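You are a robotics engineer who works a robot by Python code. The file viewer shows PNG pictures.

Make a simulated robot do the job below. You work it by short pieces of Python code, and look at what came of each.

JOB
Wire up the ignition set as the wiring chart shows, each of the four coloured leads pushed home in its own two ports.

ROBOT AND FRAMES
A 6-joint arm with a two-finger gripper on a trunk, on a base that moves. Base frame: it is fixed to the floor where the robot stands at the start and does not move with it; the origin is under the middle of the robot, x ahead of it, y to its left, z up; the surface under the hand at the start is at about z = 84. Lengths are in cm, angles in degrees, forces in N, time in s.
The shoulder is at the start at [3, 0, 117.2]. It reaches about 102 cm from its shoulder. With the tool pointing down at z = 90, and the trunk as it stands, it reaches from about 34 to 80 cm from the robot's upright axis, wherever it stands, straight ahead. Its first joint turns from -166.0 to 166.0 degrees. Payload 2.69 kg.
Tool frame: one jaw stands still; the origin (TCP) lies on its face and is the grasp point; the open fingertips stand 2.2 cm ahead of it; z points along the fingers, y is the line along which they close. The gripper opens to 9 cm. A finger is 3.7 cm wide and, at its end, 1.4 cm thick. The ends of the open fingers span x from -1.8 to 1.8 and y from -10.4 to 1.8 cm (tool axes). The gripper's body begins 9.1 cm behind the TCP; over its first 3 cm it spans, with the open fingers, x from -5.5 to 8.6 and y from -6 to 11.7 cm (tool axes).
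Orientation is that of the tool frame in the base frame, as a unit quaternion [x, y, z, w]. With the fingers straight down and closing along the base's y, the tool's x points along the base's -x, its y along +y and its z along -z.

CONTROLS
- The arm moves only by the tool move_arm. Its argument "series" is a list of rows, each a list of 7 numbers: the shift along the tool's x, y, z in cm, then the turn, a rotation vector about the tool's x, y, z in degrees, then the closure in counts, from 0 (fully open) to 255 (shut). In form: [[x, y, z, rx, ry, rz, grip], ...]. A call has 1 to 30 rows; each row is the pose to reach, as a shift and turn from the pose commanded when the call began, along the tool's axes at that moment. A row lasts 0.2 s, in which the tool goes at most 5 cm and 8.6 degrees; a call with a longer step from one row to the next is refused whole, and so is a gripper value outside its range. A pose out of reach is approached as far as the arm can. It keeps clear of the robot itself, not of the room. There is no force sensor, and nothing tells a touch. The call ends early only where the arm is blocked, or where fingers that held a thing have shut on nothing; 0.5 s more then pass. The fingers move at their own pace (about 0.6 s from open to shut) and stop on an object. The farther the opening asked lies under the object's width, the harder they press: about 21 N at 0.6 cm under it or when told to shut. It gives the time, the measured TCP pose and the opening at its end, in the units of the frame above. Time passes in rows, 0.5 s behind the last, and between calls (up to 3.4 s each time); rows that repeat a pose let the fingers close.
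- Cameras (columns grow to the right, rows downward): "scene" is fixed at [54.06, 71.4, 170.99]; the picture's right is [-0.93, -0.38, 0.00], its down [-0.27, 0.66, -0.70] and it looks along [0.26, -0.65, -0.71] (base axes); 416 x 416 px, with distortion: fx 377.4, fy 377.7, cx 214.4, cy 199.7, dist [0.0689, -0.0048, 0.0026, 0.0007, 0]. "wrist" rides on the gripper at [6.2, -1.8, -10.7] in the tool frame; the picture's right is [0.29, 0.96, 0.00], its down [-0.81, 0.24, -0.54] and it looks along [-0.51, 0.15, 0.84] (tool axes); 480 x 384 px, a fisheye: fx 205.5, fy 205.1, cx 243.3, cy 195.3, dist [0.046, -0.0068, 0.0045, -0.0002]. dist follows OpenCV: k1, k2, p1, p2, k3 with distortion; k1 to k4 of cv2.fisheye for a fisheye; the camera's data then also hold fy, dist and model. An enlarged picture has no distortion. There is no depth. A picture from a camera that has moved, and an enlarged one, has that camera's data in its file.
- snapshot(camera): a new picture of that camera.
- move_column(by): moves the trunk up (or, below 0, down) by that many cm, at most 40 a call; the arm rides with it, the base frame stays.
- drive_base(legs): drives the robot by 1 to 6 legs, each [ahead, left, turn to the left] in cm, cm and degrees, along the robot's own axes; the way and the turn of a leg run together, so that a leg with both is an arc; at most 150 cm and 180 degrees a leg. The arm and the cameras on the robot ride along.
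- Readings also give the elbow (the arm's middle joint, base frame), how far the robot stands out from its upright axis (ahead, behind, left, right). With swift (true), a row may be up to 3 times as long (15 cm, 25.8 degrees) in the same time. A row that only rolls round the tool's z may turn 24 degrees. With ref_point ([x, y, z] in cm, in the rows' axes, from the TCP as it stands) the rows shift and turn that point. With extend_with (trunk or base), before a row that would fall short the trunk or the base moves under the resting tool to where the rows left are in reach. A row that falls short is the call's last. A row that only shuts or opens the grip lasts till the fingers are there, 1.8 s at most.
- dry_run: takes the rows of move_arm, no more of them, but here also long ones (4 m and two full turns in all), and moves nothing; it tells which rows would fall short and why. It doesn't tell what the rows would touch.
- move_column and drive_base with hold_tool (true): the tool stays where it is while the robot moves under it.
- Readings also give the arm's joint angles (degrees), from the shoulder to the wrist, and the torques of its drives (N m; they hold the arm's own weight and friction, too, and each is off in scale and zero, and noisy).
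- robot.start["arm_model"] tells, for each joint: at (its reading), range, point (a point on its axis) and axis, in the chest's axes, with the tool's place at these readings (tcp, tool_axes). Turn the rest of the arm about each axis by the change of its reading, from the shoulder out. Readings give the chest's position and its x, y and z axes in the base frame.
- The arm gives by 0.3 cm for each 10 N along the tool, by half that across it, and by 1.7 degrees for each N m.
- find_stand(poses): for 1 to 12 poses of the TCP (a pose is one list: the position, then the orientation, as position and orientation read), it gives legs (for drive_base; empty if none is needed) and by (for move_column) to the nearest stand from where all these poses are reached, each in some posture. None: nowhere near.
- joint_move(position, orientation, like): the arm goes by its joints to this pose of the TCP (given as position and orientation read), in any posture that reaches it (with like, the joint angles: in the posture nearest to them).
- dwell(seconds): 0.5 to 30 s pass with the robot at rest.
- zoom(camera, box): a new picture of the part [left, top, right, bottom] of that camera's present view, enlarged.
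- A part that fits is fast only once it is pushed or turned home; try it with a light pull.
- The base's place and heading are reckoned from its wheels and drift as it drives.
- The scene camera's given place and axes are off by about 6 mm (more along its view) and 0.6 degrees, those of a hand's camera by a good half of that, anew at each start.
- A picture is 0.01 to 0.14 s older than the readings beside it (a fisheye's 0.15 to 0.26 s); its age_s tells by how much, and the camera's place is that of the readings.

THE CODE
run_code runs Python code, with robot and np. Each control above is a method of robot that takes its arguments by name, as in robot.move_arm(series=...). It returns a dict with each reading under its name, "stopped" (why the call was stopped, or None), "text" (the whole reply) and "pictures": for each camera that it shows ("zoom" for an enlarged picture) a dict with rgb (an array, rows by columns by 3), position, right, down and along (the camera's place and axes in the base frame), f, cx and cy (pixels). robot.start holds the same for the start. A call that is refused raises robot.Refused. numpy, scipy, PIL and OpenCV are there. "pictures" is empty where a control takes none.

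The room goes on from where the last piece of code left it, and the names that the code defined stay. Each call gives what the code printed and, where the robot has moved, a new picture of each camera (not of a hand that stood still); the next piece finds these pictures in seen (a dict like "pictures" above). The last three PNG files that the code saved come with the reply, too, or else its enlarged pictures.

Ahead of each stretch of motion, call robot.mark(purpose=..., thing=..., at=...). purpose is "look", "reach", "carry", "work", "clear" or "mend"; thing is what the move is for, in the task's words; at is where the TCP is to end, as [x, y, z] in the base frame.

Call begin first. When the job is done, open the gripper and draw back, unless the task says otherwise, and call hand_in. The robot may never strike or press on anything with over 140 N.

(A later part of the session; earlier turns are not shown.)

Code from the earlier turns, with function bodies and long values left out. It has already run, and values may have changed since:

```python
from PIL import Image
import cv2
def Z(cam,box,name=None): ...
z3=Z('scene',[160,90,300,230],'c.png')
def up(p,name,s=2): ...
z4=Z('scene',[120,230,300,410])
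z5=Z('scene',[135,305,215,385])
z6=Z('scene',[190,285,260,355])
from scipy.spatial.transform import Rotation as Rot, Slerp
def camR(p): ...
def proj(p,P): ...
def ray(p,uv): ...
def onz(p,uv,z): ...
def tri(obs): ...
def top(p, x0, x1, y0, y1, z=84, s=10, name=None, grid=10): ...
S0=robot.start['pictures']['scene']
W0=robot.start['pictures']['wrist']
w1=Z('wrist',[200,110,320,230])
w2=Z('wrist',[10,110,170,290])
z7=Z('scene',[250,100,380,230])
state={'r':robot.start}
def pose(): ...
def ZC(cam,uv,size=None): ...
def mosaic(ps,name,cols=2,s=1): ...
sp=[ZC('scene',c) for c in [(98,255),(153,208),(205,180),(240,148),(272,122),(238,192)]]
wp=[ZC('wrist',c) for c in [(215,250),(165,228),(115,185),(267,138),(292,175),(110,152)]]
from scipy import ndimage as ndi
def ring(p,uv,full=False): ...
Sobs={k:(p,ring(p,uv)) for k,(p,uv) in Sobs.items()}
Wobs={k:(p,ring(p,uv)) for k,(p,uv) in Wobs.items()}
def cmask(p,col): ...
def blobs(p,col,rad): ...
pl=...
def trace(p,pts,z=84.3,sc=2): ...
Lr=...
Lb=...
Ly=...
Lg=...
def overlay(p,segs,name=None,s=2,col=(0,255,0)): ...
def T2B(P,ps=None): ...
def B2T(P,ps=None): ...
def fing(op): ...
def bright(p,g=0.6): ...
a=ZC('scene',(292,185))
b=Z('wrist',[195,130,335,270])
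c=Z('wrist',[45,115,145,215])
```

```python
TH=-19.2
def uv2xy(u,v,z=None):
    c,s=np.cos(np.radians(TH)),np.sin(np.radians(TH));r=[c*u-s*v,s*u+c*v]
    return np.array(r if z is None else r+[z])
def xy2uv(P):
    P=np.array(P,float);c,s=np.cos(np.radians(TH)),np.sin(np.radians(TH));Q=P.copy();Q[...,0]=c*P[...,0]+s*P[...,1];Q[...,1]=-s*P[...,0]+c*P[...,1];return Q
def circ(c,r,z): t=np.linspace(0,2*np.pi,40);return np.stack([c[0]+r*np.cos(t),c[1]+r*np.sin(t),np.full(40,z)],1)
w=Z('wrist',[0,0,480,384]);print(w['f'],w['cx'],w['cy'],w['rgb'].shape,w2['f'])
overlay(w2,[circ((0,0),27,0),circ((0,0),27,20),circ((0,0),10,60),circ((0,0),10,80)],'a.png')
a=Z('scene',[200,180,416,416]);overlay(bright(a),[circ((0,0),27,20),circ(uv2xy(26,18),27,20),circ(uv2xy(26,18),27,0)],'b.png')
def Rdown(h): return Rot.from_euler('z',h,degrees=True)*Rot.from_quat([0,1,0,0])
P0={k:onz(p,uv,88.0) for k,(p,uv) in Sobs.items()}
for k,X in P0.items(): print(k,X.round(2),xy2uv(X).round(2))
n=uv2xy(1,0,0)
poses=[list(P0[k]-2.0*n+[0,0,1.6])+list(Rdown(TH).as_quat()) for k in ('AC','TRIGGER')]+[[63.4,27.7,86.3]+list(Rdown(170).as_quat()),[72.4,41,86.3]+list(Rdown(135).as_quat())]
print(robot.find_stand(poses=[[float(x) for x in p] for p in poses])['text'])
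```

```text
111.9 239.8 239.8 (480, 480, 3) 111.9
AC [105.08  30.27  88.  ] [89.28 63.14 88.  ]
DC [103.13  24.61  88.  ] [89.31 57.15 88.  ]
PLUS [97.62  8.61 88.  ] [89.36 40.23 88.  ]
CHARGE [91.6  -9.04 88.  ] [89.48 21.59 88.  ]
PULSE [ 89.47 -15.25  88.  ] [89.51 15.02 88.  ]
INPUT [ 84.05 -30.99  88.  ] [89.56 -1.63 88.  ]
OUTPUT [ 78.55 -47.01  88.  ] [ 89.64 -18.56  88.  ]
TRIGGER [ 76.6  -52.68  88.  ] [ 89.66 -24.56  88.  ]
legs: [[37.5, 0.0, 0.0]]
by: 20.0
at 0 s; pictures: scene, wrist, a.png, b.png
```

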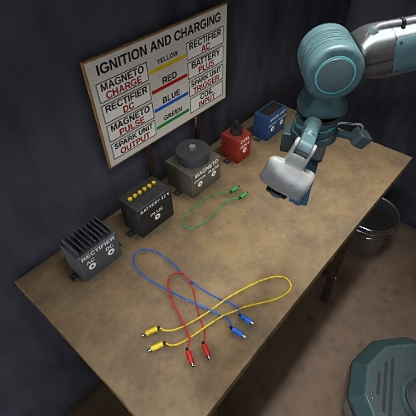

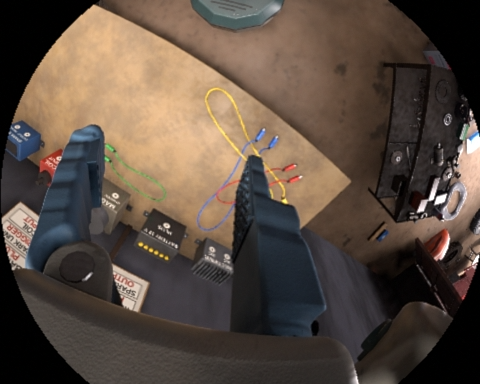

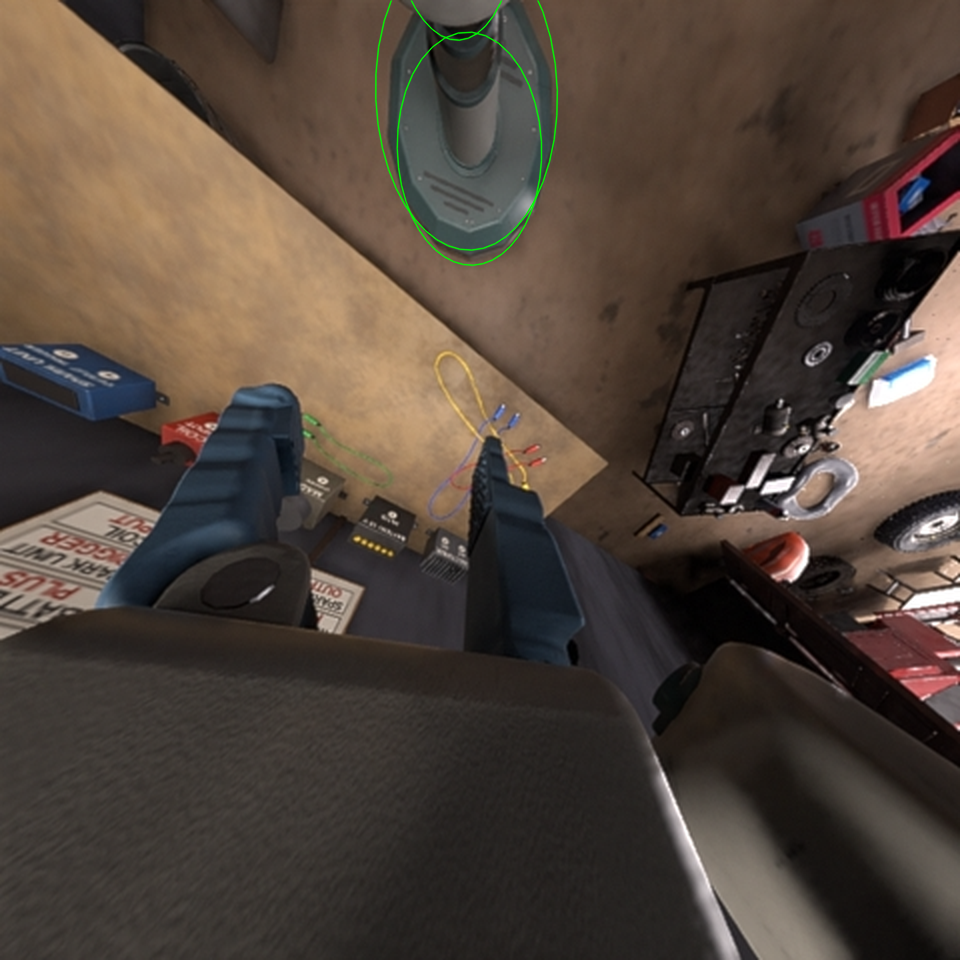

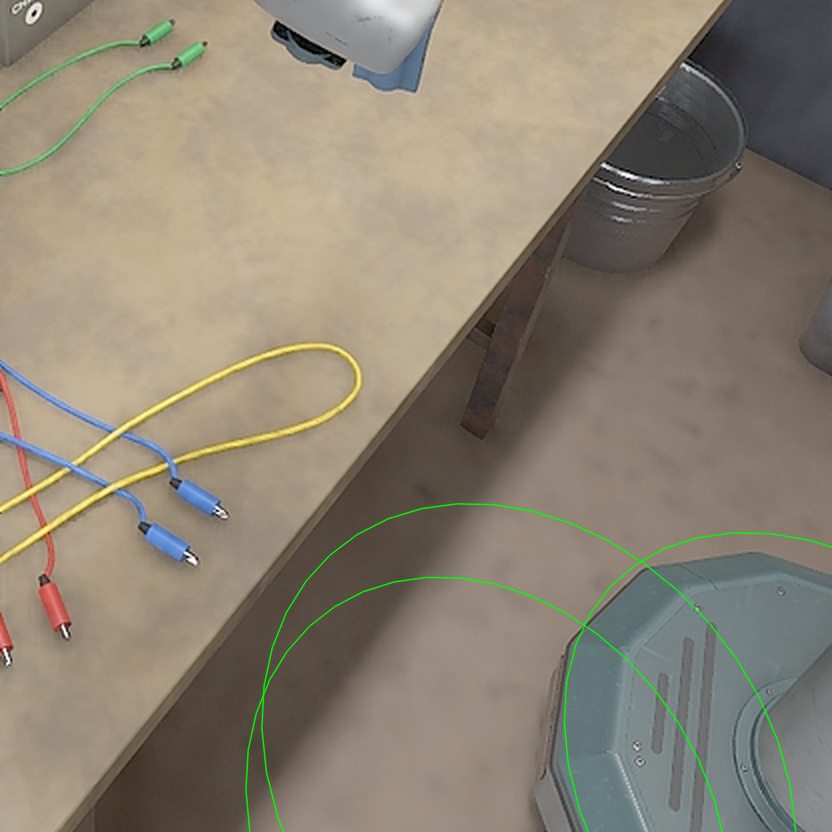

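```python
pose0=pose()
robot.mark(purpose='reach',thing='green lead',at=[91.5,10,124.5])
r=robot.drive_base(legs=[[28.5,13.6,-19.2]]);state['r']=r;print(r['text'])
print(xy2uv(r['robot x, y, heading'][:2]))
```

```text
clock: 2.5
position: [91.26, 10.44, 124.47]
orientation: [0.165, 0.986, -0.001, -0.002]
opening: 9.03
joint angles: [-21.6, 24.9, 0.0, 77.0, -0.1, 78.1, 21.6]
joint torques: [2.09, -23.55, 2.09, -9.29, 0.34, 0.21, -0.07]
elbow: [53.62, 8.9, 152.25]
trunk travel left (down, up): [-24.1, 29.9]
robot x, y, heading: [29.64, 8.59, -19.2]
stands out: [64.3, 27.0, 33.4, 27.0]
chest position: [30.25, 8.8, 117.1]
chest axes: [[0.9454, -0.326, -0.0033], [0.326, 0.9454, -0.0011], [0.0035, 0.0, 1.0]]
[25.16635112 17.85980043]
at 2 s; pictures: scene, wrist
```

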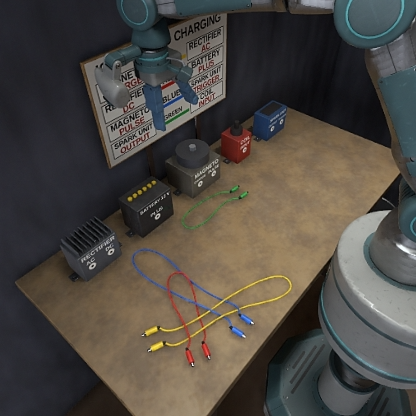

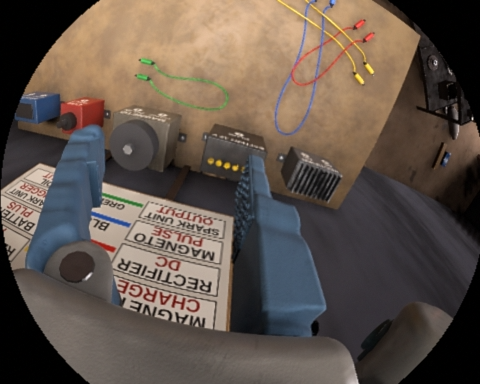

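```python
_Z=Z
def Z(cam,box,name=None):
    p=_Z(cam,box,name);p['cam']=cam;p['pose']=pose();return p
def ZP(cam,X,size=None):
    p=S0 if cam=='scene' else robot.snapshot(camera='wrist')['pictures']['wrist']
    return ZC(cam,proj(p,X)[0],size)
for p in sp+[z4,z5,z6]: p['cam']='scene'
for p in wp+[w1,w2]: p['cam']='wrist';p['pose']=pose0
W1=seen['wrist']
h1=ZP('scene',T2B([0,-4,-3]));overlay(bright(h1),fing(9.03),'a.png')
wq=[ZC('wrist',c) for c in [(160,75),(362,55),(320,30),(232,150),(160,130),(305,160)]]
mosaic(wq,'b.png',cols=3)
t,R=pose()
print(R.inv().apply(W1['position']-t),R.inv().apply(camR(W1)))
t,R=pose0
print(R.inv().apply(W0['position']-t),R.inv().apply(camR(W0)))
print([p['f'] for p in wq])
h2=Z('scene',[80,0,220,140]);up(bright(h2),'c.png')
```

```text
[  6.32795301  -1.66475161 -10.55283909] [[ 2.87390017e-01  9.57819335e-01  1.67958408e-05]
 [-8.08468893e-01  2.42629310e-01 -5.36167817e-01]
 [-5.13557361e-01  1.53997779e-01  8.44145829e-01]]
[  6.26113981  -1.94227963 -10.5598143 ] [[ 0.28820385  0.95759229 -0.00355398]
 [-0.80802741  0.24115483 -0.53758604]
 [-0.51388795  0.1577759   0.84314956]]
[695.9, 499.6, 535.9, 1141.6, 919.1, 1063.8]
at 2 s; pictures: a.png, b.png, c.png
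```

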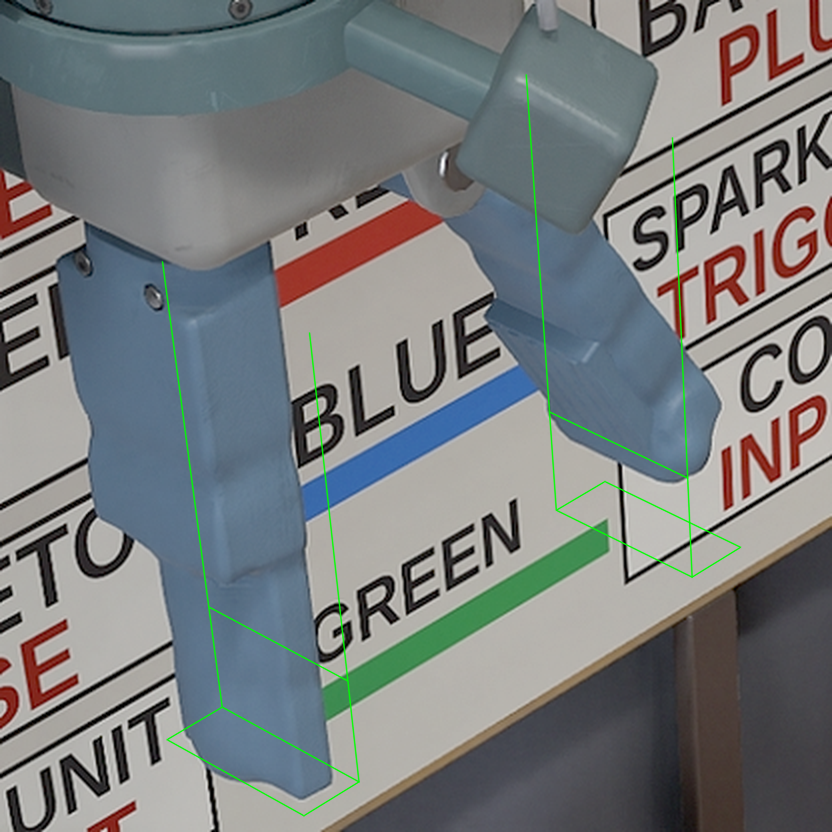

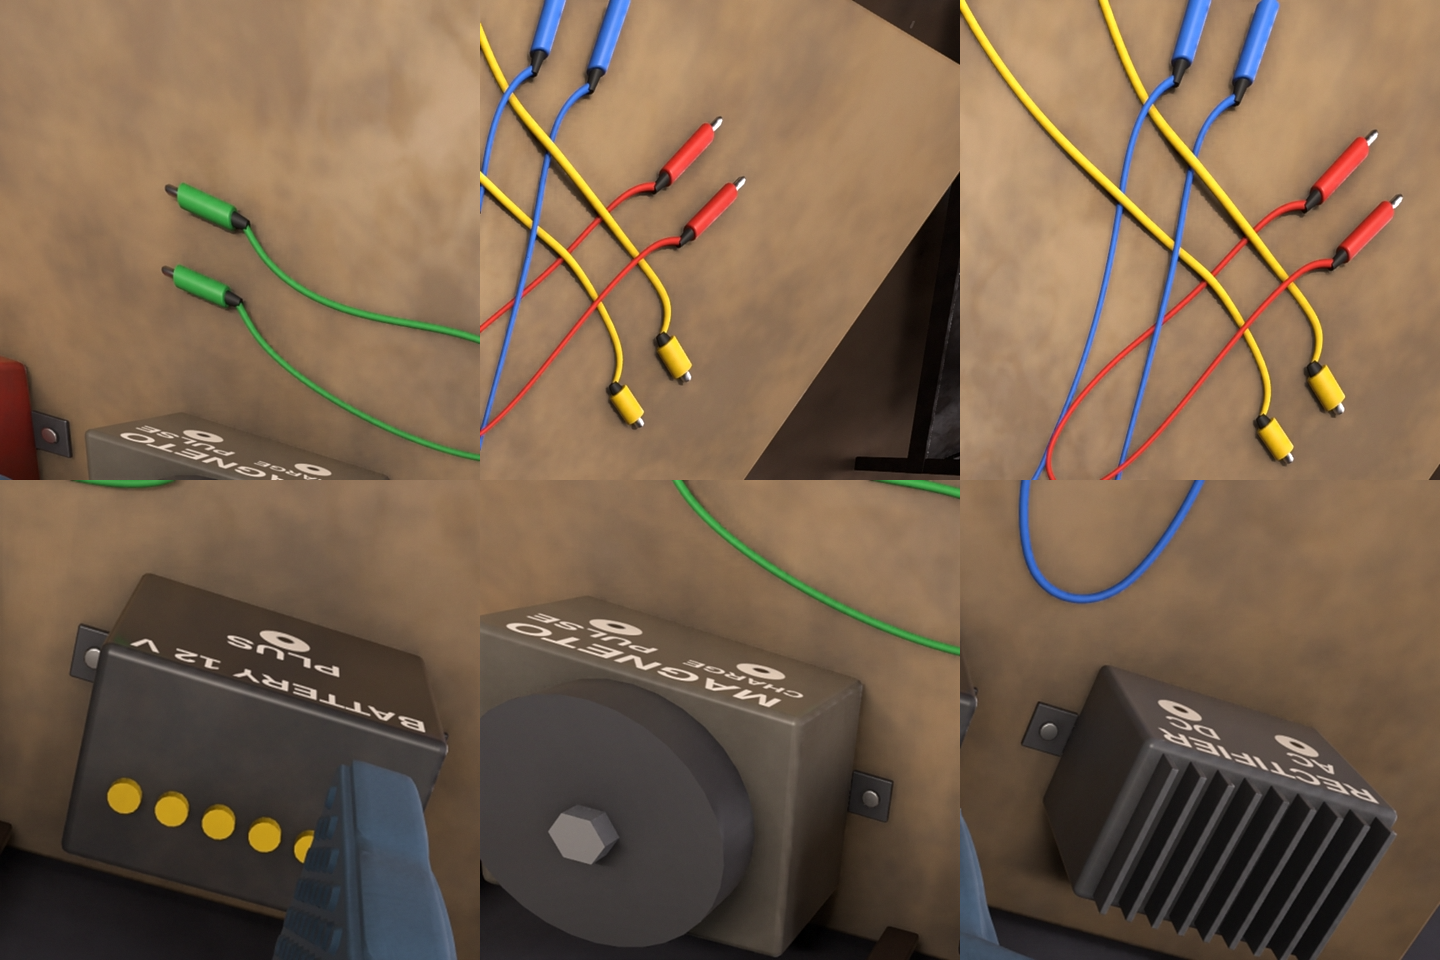

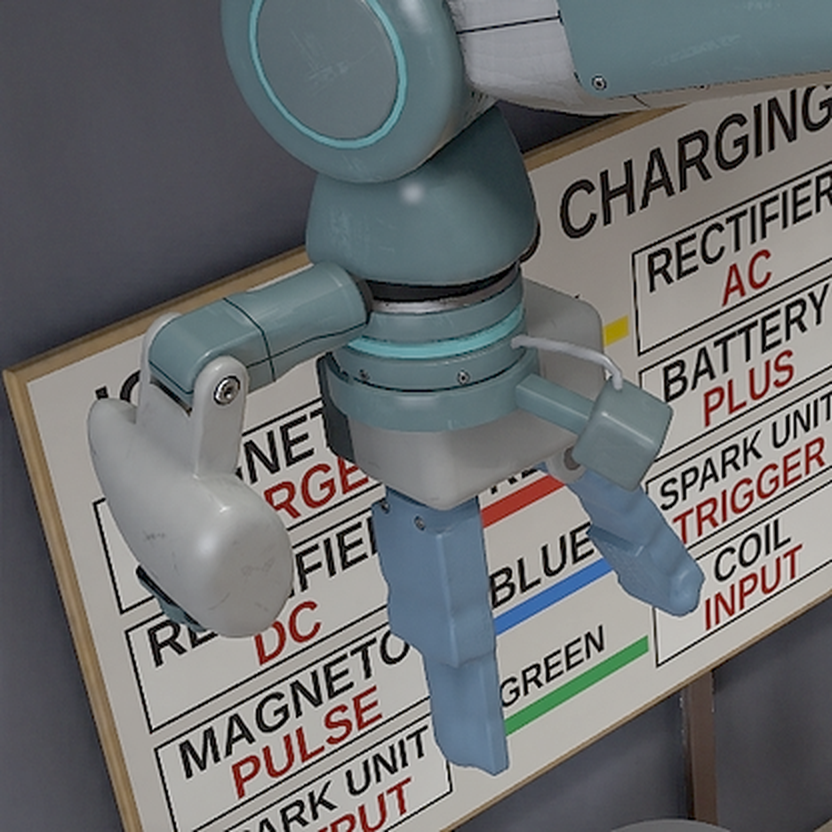

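```python
pose1=pose()
# flywheel nut top
X,res=tri([(sp[2],(965-832,6)),(wq[4],(577-480,839-480))]);print('nut',xy2uv(X).round(2),res)
X,res=tri([(sp[2],(960-832,184)),(wq[4],(798-480,724-480))]);print('mag top corner',xy2uv(X).round(2),res)
X,res=tri([(sp[1],(531-416,226)),(wq[3],(443,748-480))]);print('bat top corner',xy2uv(X).round(2),res)
W1obs={'PLUS':(wq[3],(283,642-480)),'PULSE':(wq[4],(615-480,627-480)),'CHARGE':(wq[4],(759-480,671-480)),'DC':(wq[5],(1180-960,710-480)),'AC':(wq[5],(1297-960,746-480))}
for k,o in W1obs.items():
    X,res=tri([Sobs[k],o]);print(k,xy2uv(X).round(2),res)
print(blobs(wq[0],'green',15))
for a,b in [((241.9,225.1),(207,207)),((188.8,189),(201,286))]:
    X,res=tri([(sp[5],a),(wq[0],b)]);print('g',xy2uv(X).round(2),res)
m=ZC('scene',(193,160));up(bright(m),'a.png')
# housing carve
from matplotlib.path import Path
```

```text
nut [94.45 19.43 99.26] [0.08 0.08]
mag top corner [88.81 26.05 94.66] [0.12 0.12]
bat top corner [88.8  46.89 96.1 ] [0.03 0.03]
PLUS [88.75 40.78 88.93] [0.08 0.08]
PULSE [88.67 16.09 89.17] [0.08 0.08]
CHARGE [88.7  22.48 89.09] [0.06 0.06]
DC [88.62 57.54 89.05] [0.09 0.09]
AC [88.61 63.46 89.06] [0.11 0.11]
[(array([204.6, 205. ]), np.int32(1387)), (array([199.5, 284.8]), np.int32(1212))]
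g [77.36 14.49 85.38] [0.22 0.22]
g [81.28 14.16 85.39] [0.19 0.19]
Traceback (most recent call last):
  File "code12", line 15, in <module>
    from matplotlib.path import Path
ModuleNotFoundError: No module named 'matplotlib'
at 2 s; pictures: a.png
```

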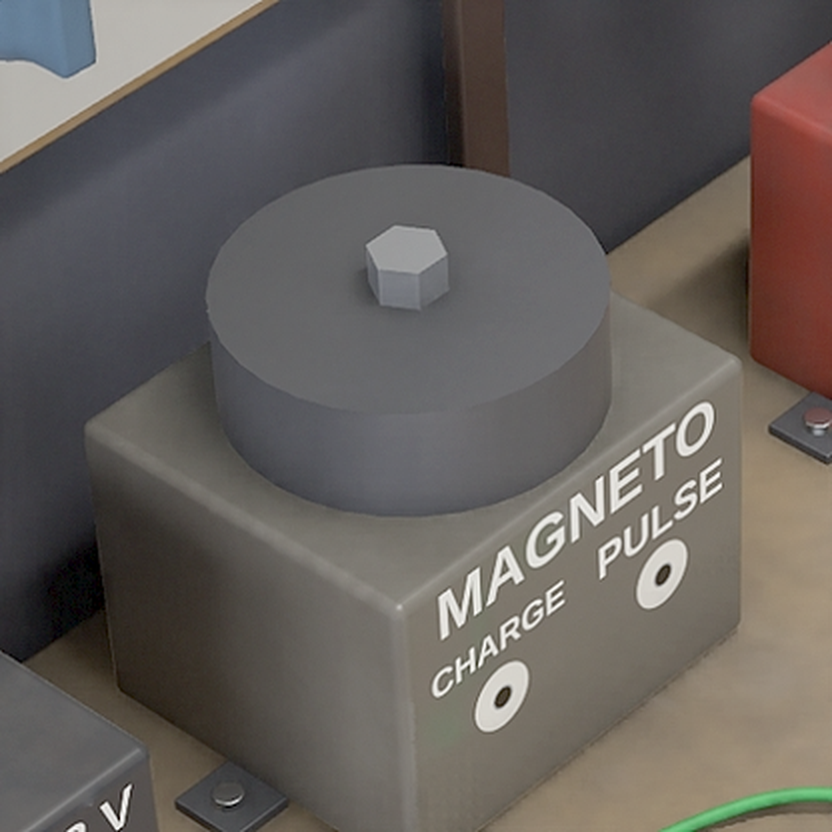

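```python
def inside(poly,uv):
    m=np.zeros((1000,1000),np.uint8);cv2.fillPoly(m,[np.array(poly,np.int32)],1)
    u=np.clip(uv.round().astype(int),0,999);return m[u[:,1],u[:,0]]>0
G=np.stack(np.meshgrid(np.arange(-10,10,.2),np.arange(3,20,.2),np.arange(-22,-5,.2),indexing='ij'),-1).reshape(-1,3)
p1=[(100,400),(130,395),(160,420),(240,475),(275,495),(290,540),(288,590),(270,628),(240,638),(190,622),(165,620),(137,585),(100,470),(90,420)]
p0=[(150,355),(230,375),(350,450),(400,460),(420,490),(385,570),(330,635),(300,640),(240,620),(225,632),(150,615),(110,578),(110,545),(70,490),(100,420)]
i1=inside(p1,proj(h2,T2B(G,pose1))*2+[-13,0]);i0=inside(p0,proj(z7,T2B(G,pose0))*2+[-31,-4])
H=G[i0&i1];print(H.min(0),H.max(0))
for z in np.arange(-8,-19,-1):
    h=H[abs(H[:,2]-z)<.11]
    if len(h): print(z,h.min(0).round(1),h.max(0).round(1))
cz=ZC('wrist',(70,112),60);print(cz['f']);up(cz,'a.png')
hz=Z('wrist',[330,270,470,384]);up(hz,'b.png');print(hz['f'])
```

```text
[ -6.2   3.  -16.2] [ 2.2 13.8 -5.2]
-8 [-5.6  3.8 -8. ] [ 1.4 10.8 -8. ]
-9 [-5.2  4.8 -9. ] [ 1.8 11.4 -9. ]
-10 [ -5.    5.6 -10. ] [  2.   12.4 -10. ]
-11 [ -4.8   6.6 -11. ] [  2.2  13.  -11. ]
-12 [ -4.6   7.4 -12. ] [  2.2  13.2 -12. ]
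-13 [ -4.2   8.4 -13. ] [  2.2  13.4 -13. ]
-14 [ -3.6   9.6 -14. ] [  2.2  13.6 -14. ]
-15 [ -1.8  11.  -15. ] [  2.2  13.8 -15. ]
-16 [  1.4  13.2 -16. ] [  2.2  13.8 -16. ]
605.9
275.3
at 2 s; pictures: a.png, b.png
```

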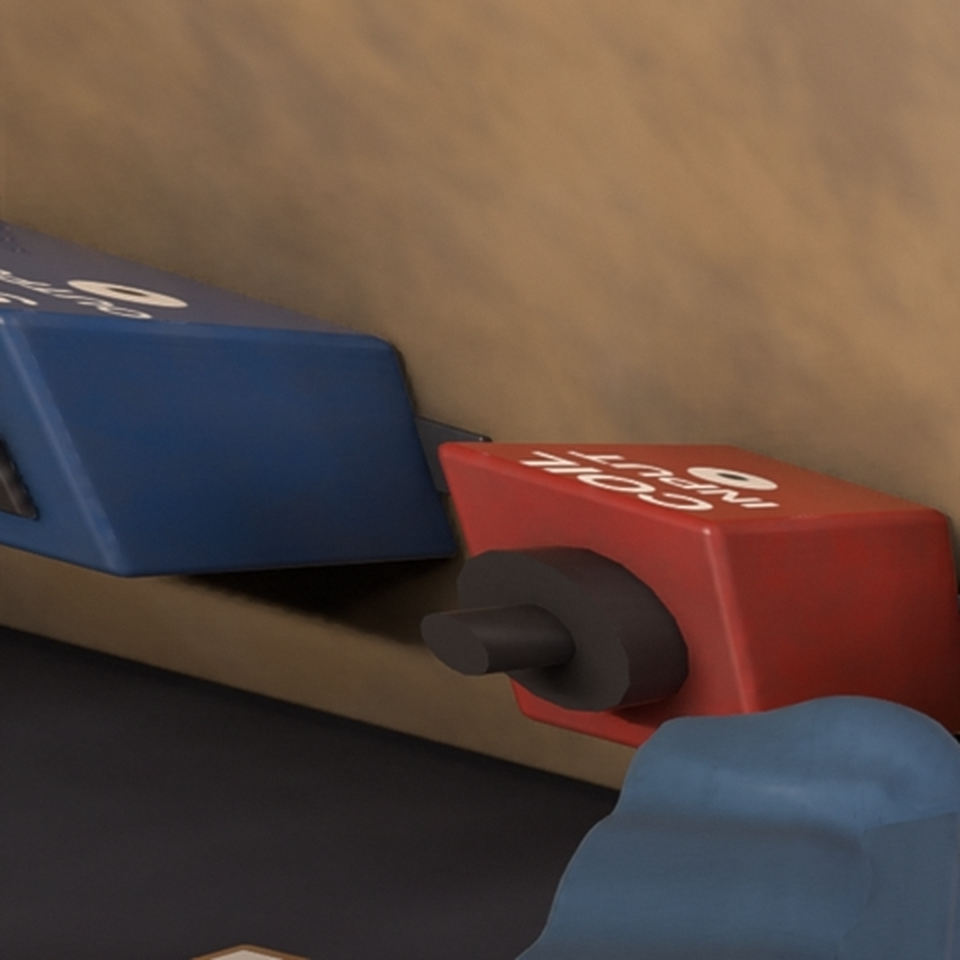

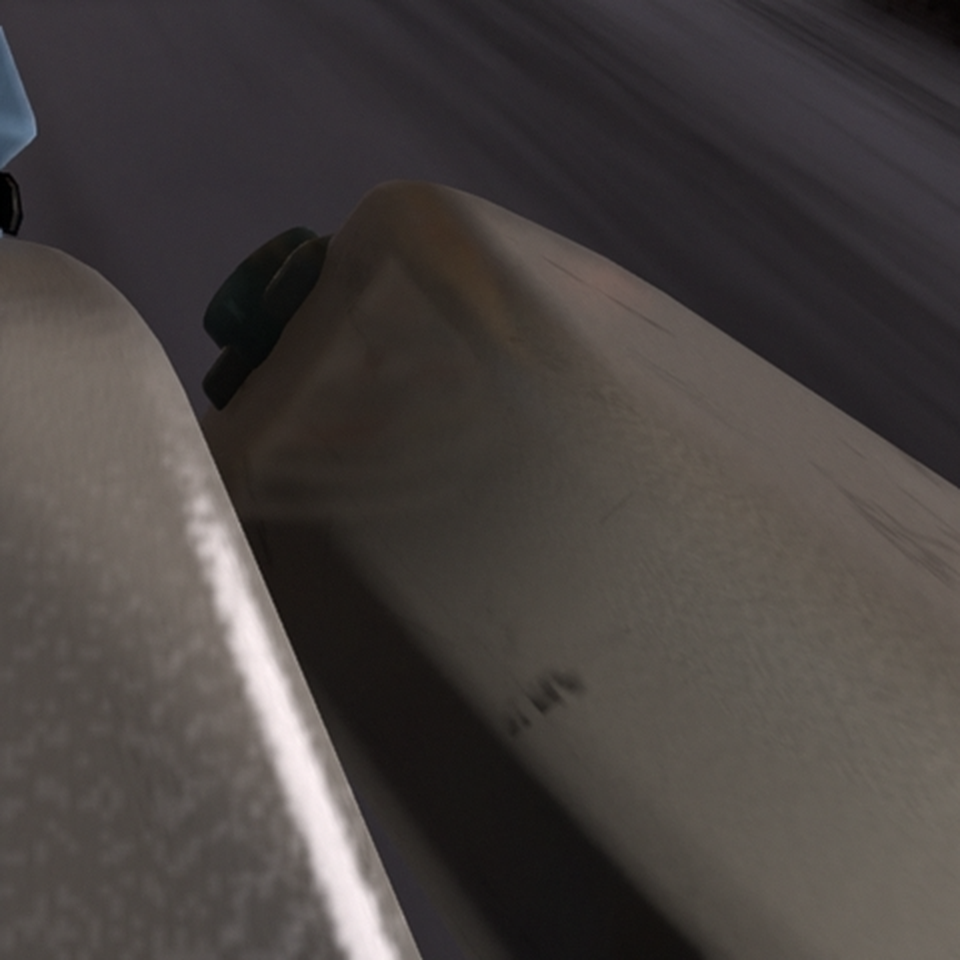

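```python
ph=[(200,420),(203,385),(220,350),(203,320),(235,270),(300,226),(330,236),(370,192),(400,180),(450,186),(600,260),(999,515),(999,999),(0,999),(0,500)]
c=(T2B(G,pose1)-hz['position'])@hz['along']
i2=inside(ph,proj(hz,T2B(G,pose1))*2)|(c<0)
H=G[i0&i1&i2];print(H.min(0),H.max(0))
for z in np.arange(-7,-17,-.6):
    h=H[abs(H[:,2]-z)<.11]
    if len(h): print(round(z,1),h.min(0).round(1),h.max(0).round(1))
X,res=tri([(sp[3],(188,468-416)),(cz,(454/2,643/2))]);print('tower',xy2uv(X).round(2),res)
X,res=tri([Sobs['INPUT'],(cz,(730/2,479/2))]);print('INPUT',xy2uv(X).round(2),res)
X,res=tri([Sobs['OUTPUT'],(cz,(127/2,294/2))]);print('OUTPUT',xy2uv(X).round(2),res)
for q in [(166,188),(247,226),(163,270),(242,302)]: print(xy2uv(onz(wq[0],q,85.3)).round(2))
# chart
X,res=tri([(S0,(108,168)),(W1,(233,217))]);print('chart',xy2uv(X).round(2),res)
```

```text
[ -5.2   5.2 -16.2] [ 2.2 13.8 -7. ]
-7.0 [-3.2  9.4 -7. ] [-1.6  9.8 -7. ]
-7.6 [-4.   7.6 -7.6] [ 1.2 10.4 -7.6]
-8.2 [-4.2  6.4 -8.2] [ 1.6 11.  -8.2]
-8.8 [-5.2  6.  -8.8] [ 1.8 11.4 -8.8]
-9.4 [-5.2  5.2 -9.4] [ 2.  11.8 -9.4]
-10.0 [ -5.    5.6 -10. ] [  2.   12.4 -10. ]
-10.6 [ -5.    6.2 -10.6] [  2.   12.8 -10.6]
-11.2 [ -4.8   6.8 -11.2] [  2.2  13.2 -11.2]
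-11.8 [ -4.6   7.2 -11.8] [  2.2  13.2 -11.8]
-12.4 [ -4.4   7.8 -12.4] [  2.2  13.4 -12.4]
-13.0 [ -4.2   8.4 -13. ] [  2.2  13.4 -13. ]
-13.6 [ -4.    9.  -13.6] [  2.2  13.6 -13.6]
-14.2 [ -3.2   9.8 -14.2] [  2.2  13.6 -14.2]
-14.8 [ -2.2  10.6 -14.8] [  2.2  13.8 -14.8]
-15.4 [ -1.   11.6 -15.4] [  2.2  13.8 -15.4]
-16.0 [  1.4  13.2 -16. ] [  2.2  13.8 -16. ]
tower [ 9.255e+01 -4.000e-02  9.901e+01] [0.08 0.08]
INPUT [88.78 -0.37 89.04] [0.13 0.13]
OUTPUT [ 88.84 -17.07  88.94] [0.2 0.2]
[77.26 12.49 85.3 ]
[77.69 16.83 85.3 ]
[81.22 12.19 85.3 ]
[81.49 16.62 85.3 ]
chart [103.14  44.01 101.04] [0.31 0.31]
at 2 s; pictures: none, as the robot has not moved
```

```python
from scipy.interpolate import PchipInterpolator
def Rt(h,lean=0,pitch=0): return Rdown(h)*Rot.from_euler('x',lean,degrees=True)*Rot.from_euler('y',pitch,degrees=True)
# lean<0 raises the +y side
print(Rt(0,-14).apply([0,1,0]),Rt(0,0,10).apply([-1,0,0]))
cmd={'q':np.array([91.26,10.44,124.47,-19.1,0,0]),'g':0}
LOG=[]
def cnt(op): return float(np.clip(255*(1-op/9.03),0,255))
def plan(wps,v=3.5,w=8.0,ease=True):
    Q=np.array([cmd['q']]+[np.array(x,float) for x in wps])
    def cost(a,b): return max(np.linalg.norm(a[:3]-b[:3])/v,np.linalg.norm(a[3:]-b[3:])/w,1e-6)
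    s=np.r_[0,np.cumsum([cost(a,b) for a,b in zip(Q[:-1],Q[1:])])]
    F=PchipInterpolator(s,Q,axis=0);ss=np.linspace(0,s[-1],600);D=F(ss)
    c=np.r_[0,np.cumsum([cost(a,b) for a,b in zip(D[:-1],D[1:])])]
    n=max(1,int(np.ceil(c[-1]-1e-3)))
    wt=np.ones(n)
    if ease and c[-1]>2.5:
        wt=np.ones(n+1);wt[0]=wt[-1]=0.5
    f=np.cumsum(wt)/wt.sum()
    return F(np.interp(f*c[-1],c,ss))
def rows_of(path,grips):
    q=cmd['q'];R=Rt(*q[3:]);out=[]
    for x,g in zip(path,grips):
        out.append([float(a) for a in R.inv().apply(x[:3]-q[:3])]+[float(a) for a in (R.inv()*Rt(*x[3:])).as_rotvec(degrees=True)]+[int(round(g))])
    return out
def run(path,grips):
    path=np.array(path)
    while len(path):
        n=min(30,len(path))
        while abs(path[n-1,3]-cmd['q'][3])>350: n-=1
        r=robot.move_arm(series=rows_of(path[:n],grips[:n]));state['r']=r
        cmd['q']=path[n-1].copy();cmd['g']=grips[n-1]
        path=path[n:];grips=grips[n:]
        if r['stopped']: print('STOPPED',r['text']);break
    w=robot.snapshot(camera='wrist')['pictures']['wrist']
    LOG.append((cmd['q'].copy(),r,{k:v for k,v in w.items() if k!='rgb'}))
    t,R=pose();print('t',r['clock'],'cmd',cmd['q'].round(2),'err',(t-cmd['q'][:3]).round(2),(Rt(*cmd['q'][3:]).inv()*R).as_rotvec(degrees=True).round(2),'open',r['opening'],'j',r['joint angles'])
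    return r
def go(wps,g=None,v=3.5,w=8.0,dry=False,gfrom=0):
    path=plan(wps,v,w);g=cmd['g'] if g is None else g
    gr=[cmd['g'] if i<gfrom else g for i in range(len(path))]
    if dry:
        idx=np.unique(np.linspace(0,len(path)-1,min(30,len(path))).round().astype(int))
        print(len(path),robot.dry_run(series=rows_of(path[idx],[g]*len(idx)))['text']);return
    return run(path,gr)
def Q(u,v,z,h,lean=0,pitch=0): return np.r_[uv2xy(u,v,z),h,lean,pitch]
def mark(p,t,q): robot.mark(purpose=p,thing=t,at=[round(float(x),1) for x in q[:3]])
q=Q(80,15.3,96,-112.7,-14)
go([q],cnt(2.6),dry=True)
mark('reach','green lead',q)
r=go([Q(79,22,108,-85,-10),q],cnt(2.6))
```

```text
[0.         0.97029573 0.2419219 ] [ 0.98480775  0.         -0.17364818]
13 every row is in reach
t 6.4 cmd [  80.58  -11.86   96.   -112.7   -14.      0.  ] err [-0.18 -0.06  0.1 ] [ 0.08 -0.01 -0.11] open 2.56 j [3.6, 30.4, 0.0, 120.5, 0.0, 15.0, 90.1]
at 6 s; pictures: scene, wrist
```

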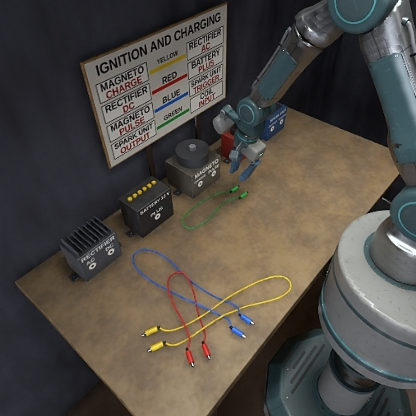

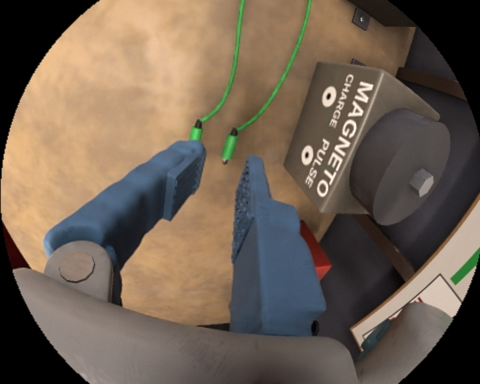

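```python
pose2=pose();W2=seen['wrist']
h3=ZP('scene',T2B([0,0,-2]));overlay(bright(h3),fing(2.56),'a.png')
wr=[ZC('wrist',c) for c in [(220,145),(318,125),(420,180),(360,40)]]
mosaic(wr,'b.png',cols=2)
f2=Z('wrist',[150,120,280,250]);overlay(bright(f2),fing(2.56),'c.png')
q=cmd['q'];R=Rt(*q[3:]);print(R.inv().apply(W2['position']-q[:3]),R.inv().apply(camR(W2)))
q=np.array([91.26,10.44,124.47,-19.1,0,0]);R=Rt(*q[3:]);print(R.inv().apply(W1['position']-q[:3]),R.inv().apply(camR(W1)))
print(state['r']['text'])
```

```text
[  6.09491103  -1.93997065 -10.83104985] [[ 0.28664733  0.95807137  0.00214207]
 [-0.80819869  0.2430206  -0.5365457 ]
 [-0.51457027  0.15196084  0.84393101]]
[  6.2868779   -1.64789753 -10.58      ] [[ 0.28906367  0.95731439  0.0015    ]
 [-0.80997421  0.24545037 -0.5326    ]
 [-0.51023516  0.1526623   0.8464    ]]
clock: 6.4
position: [80.4, -11.92, 96.1]
orientation: [0.826, 0.551, 0.067, 0.101]
opening: 2.56
joint angles: [3.6, 30.4, 0.0, 120.5, 0.0, 15.0, 90.1]
joint torques: [2.82, -21.42, 1.88, -4.75, 0.27, -0.35, -0.09]
elbow: [54.8, -1.27, 150.04]
joints allow a turn about the tool's z of: [80.0, -260.0]
trunk travel left (down, up): [-24.1, 29.9]
robot x, y, heading: [29.61, 8.59, -19.2]
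stands out: [64.2, 27.0, 27.0, 27.0]
chest position: [30.18, 8.7, 117.11]
chest axes: [[0.9454, -0.3259, -0.0029], [0.3259, 0.9454, 0.0002], [0.0027, -0.0011, 1.0]]
at 6 s; pictures: a.png, b.png, c.png
```

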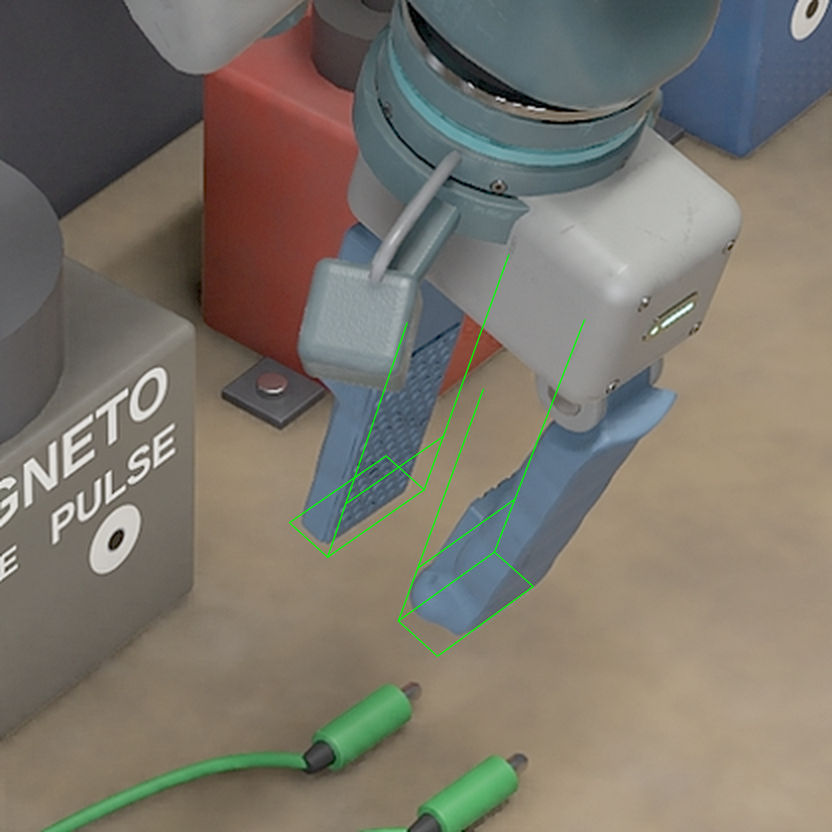

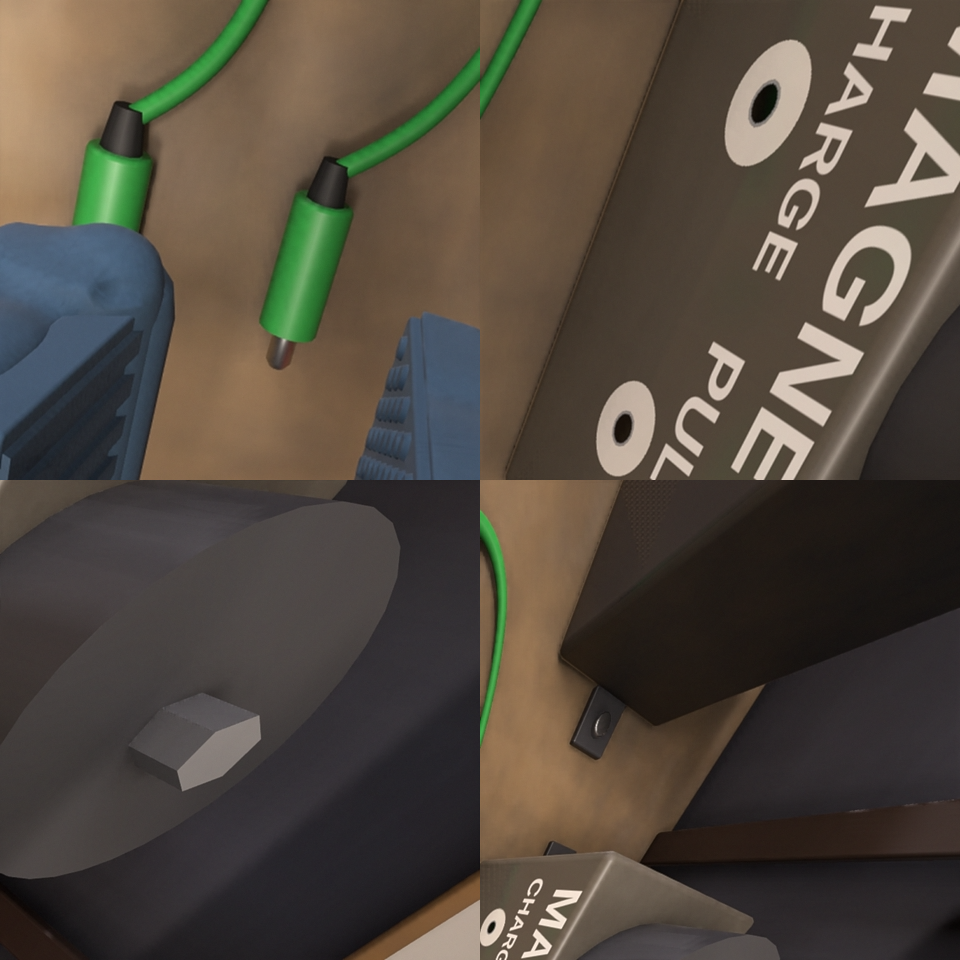

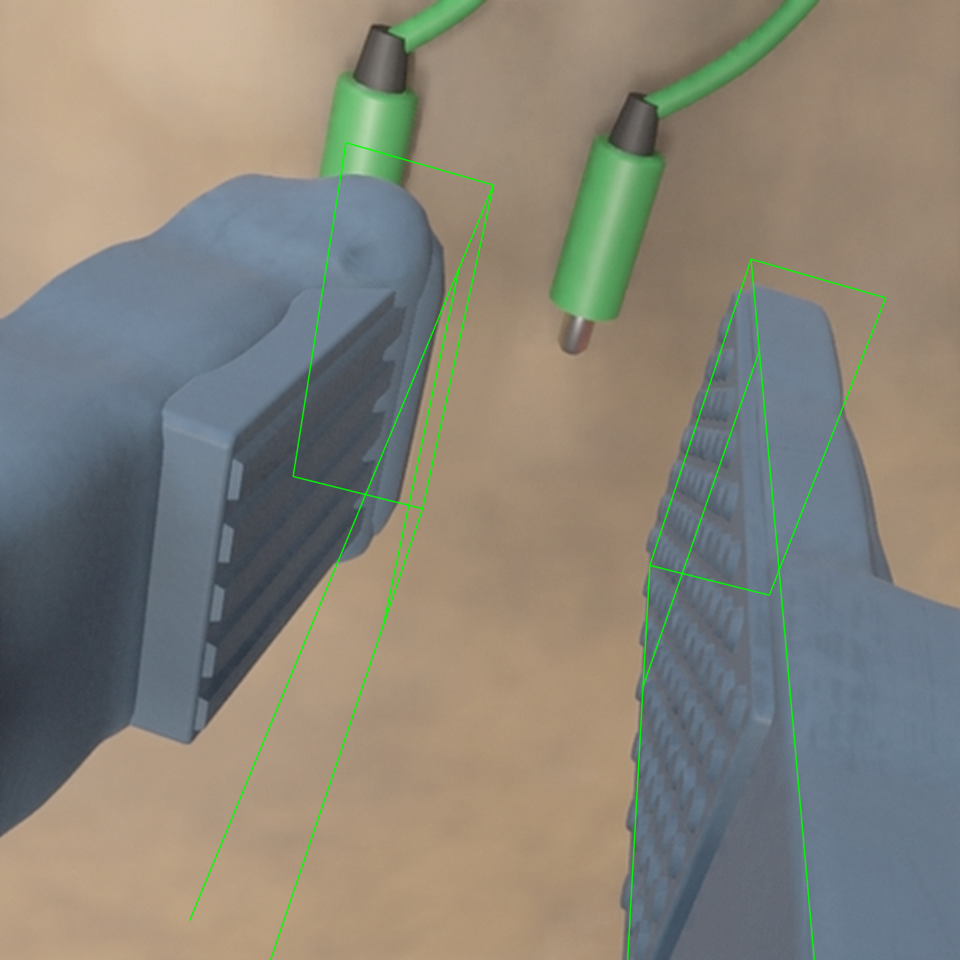

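```python
CP=np.array([6.22,-1.82,-10.67]);CR=np.array([[0.2874,0.9578,0],[-0.8083,0.2425,-0.5366],[-0.5139,0.1542,0.8438]])
U,_,Vt=np.linalg.svd(CR);CR=U@Vt
def intool(p,cp=None,cr=None):
    q=dict(p);cp=CP if cp is None else cp;cr=CR if cr is None else cr
    q['position']=cp;q['right'],q['down'],q['along']=cr;return q
def onpl(p,uv,ax,val):
    d=ray(p,uv);o=p['position'];return o+d*(val-o[ax])/d[ax]
ft=intool(f2)
for xx in (1.3,1.5,1.7):
    print(xx,[onpl(ft,np.array(q)/2,0,s*xx).round(2) for q,s in [((232,445),1),((190,742),-1),((392,290),1),((165,420),1),((132,724),-1)]])
print('fixed')
for xx in (1.3,1.5,1.7):
    print(xx,[onpl(ft,np.array(q)/2,0,s*xx).round(2) for q,s in [((733,294),1),((752,715),1),((750,284),1),((825,306),1)]])
bt=intool(b) if isinstance(b,dict) else None
f3=Z('wrist',[215,145,315,275]);up(bright(f3),'a.png')
f4=Z('wrist',[40,130,220,310]);up(bright(f4),'b.png');print(f4['f'])
hs=ZP('scene',T2B([0,-2,0]),36);up(bright(hs),'c.png')
```

```text
1.3 [array([ 1.3 , -3.54, -2.62]), array([-1.3 , -3.55, -2.67]), array([ 1.3 , -3.07,  0.48]), array([ 1.3 , -4.01, -2.52]), array([-1.3 , -4.  , -2.62])]
1.5 [array([ 1.5 , -3.47, -2.95]), array([-1.5 , -3.59, -2.46]), array([ 1.5 , -3.02,  0.03]), array([ 1.5 , -3.92, -2.85]), array([-1.5 , -4.05, -2.4 ])]
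1.7 [array([ 1.7 , -3.4 , -3.28]), array([-1.7 , -3.64, -2.25]), array([ 1.7 , -2.96, -0.42]), array([ 1.7 , -3.83, -3.18]), array([-1.7 , -4.11, -2.19])]
fixed
1.3 [array([1.3 , 0.04, 2.66]), array([ 1.3 ,  0.  , -4.17]), array([1.3 , 0.24, 3.08]), array([1.3 , 1.07, 3.07])]
1.5 [array([ 1.5 , -0.04,  2.12]), array([ 1.5 , -0.07, -4.44]), array([1.5 , 0.15, 2.53]), array([1.5 , 0.95, 2.51])]
1.7 [array([ 1.7 , -0.11,  1.58]), array([ 1.7 , -0.15, -4.7 ]), array([1.7 , 0.07, 1.97]), array([1.7 , 0.84, 1.95])]
316.0
at 6 s; pictures: a.png, b.png, c.png
```

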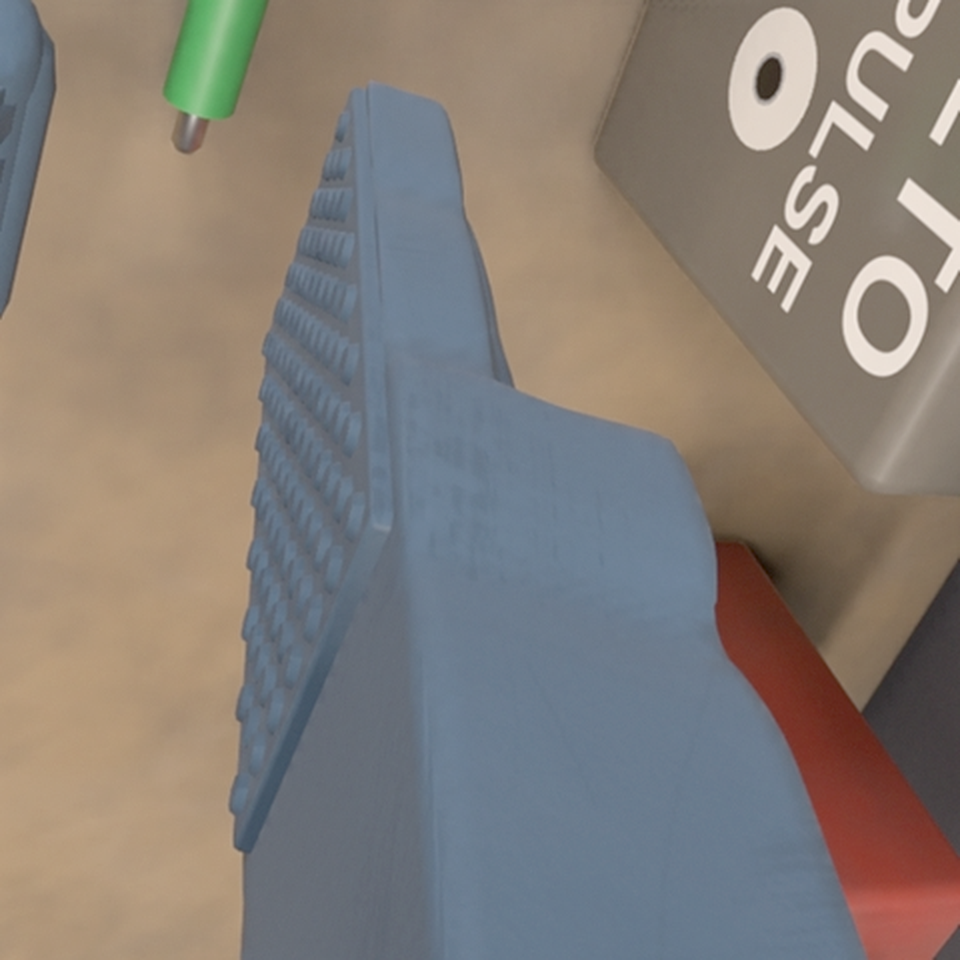

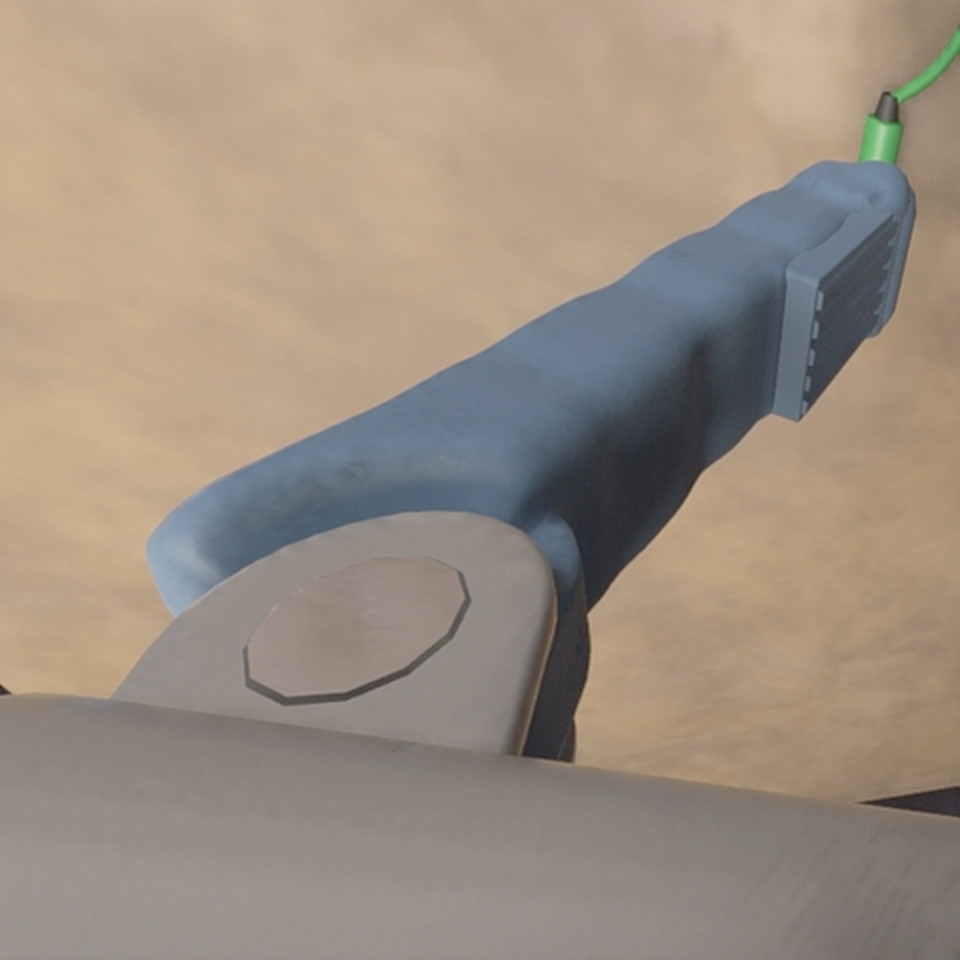

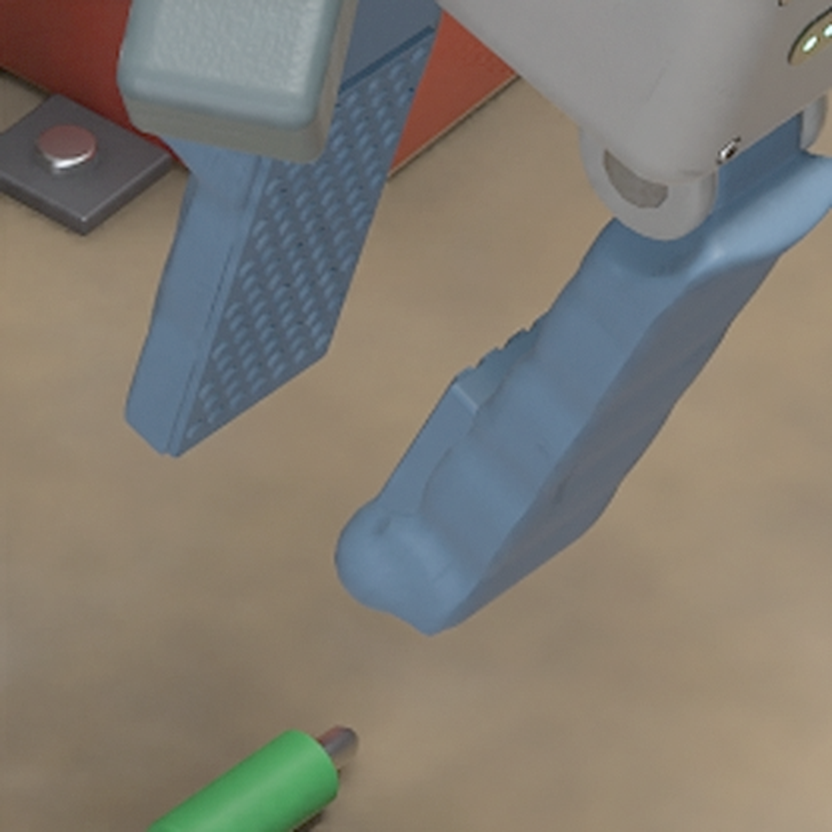

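```python
pr=proj(hs,T2B([[1.5,0,2.2],[-1.5,0,2.2]]))*2;print(pr,np.array([(178,457),(328,351)])-pr)
off=(np.array([(178,457),(328,351)])-pr).mean(0)
t,R=pose()
fb=dict(f2);fb['position']=T2B(CP);fb['right'],fb['down'],fb['along']=R.apply(CR)
X,res=tri([(hs,(np.array([388,560])-off)/2),(fb,np.array([360,243])/2)]);print(B2T(X),res,'r',52/2/hs['f']*((X-hs['position'])@hs['along']),68/2/f2['f']*((X-fb['position'])@fb['along']))
X,res=tri([(hs,(np.array([432,632])-off)/2),(fb,np.array([248,176])/2)]);print(B2T(X),res)
X,res=tri([(hs,(np.array([455,380])-off)/2),(fb,np.array([232,440])/2)]);print(B2T(X),res)
print('hinge',[onpl(intool(f4),np.array([355,630])/2,0,x).round(2) for x in (1.5,1.8,2.1)])
X,res=tri([(hs,(np.array([635,180])-off)/2),(dict(f4,position=fb['position']),np.array([355,630])/2)]);print(B2T(X),res)
W2obs={'CHARGE':(wr[1],ring(wr[1],(766-480,104))),'PULSE':(wr[1],ring(wr[1],(624-480,429)))}
for k,o in W2obs.items():
    print(k,o[1],[ (xy2uv(x[0]).round(2),x[1]) for x in (tri([o,W1obs[k]]),tri([o,Sobs[k]]))])
print(blobs(wr[0],'green',31))
for x in (tri([(wr[0],(305,270)),(wq[0],(200,285.5))]),tri([(wr[0],(305,270)),(sp[5],(187.5,190))])): print(xy2uv(x[0]).round(2),x[1])
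```

```text
[[191.59598465 469.11597031]
 [343.66645736 362.82658412]] [[-13.59598465 -12.11597031]
 [-15.66645736 -11.82658412]]
[ 1.48341373 -3.45054383  0.81770049] [0.01 0.01] r 0.6750797121445821 0.5873612957708927
[ 1.68112984 -4.51236928  1.08765615] [0.02 0.02]
[ 1.55093539 -3.46993131 -3.00894388] [0.02 0.02]
hinge [array([ 1.5 , -4.82, -8.32]), array([ 1.8 , -4.63, -8.47]), array([ 2.1 , -4.44, -8.62])]
[ 1.57084443 -4.80974059 -8.33374982] [0.02 0.02]
CHARGE [287.63305664 102.55117798] [(array([89.06, 22.11, 88.22]), array([0.13, 0.13])), (array([89.03, 22.  , 88.5 ]), array([0.06, 0.06]))]
PULSE [145.25349426 428.14138794] [(array([89.03, 15.5 , 88.25]), array([0.21, 0.21])), (array([89.23, 15.28, 88.26]), array([0.07, 0.07]))]
[(array([112. , 187.8]), np.int32(4707)), (array([304.1, 269.9]), np.int32(8191))]
[81.63 13.24 83.53] [0.16 0.16]
[81.4  13.7  85.01] [0.08 0.08]
at 6 s; pictures: none, as the robot has not moved
```

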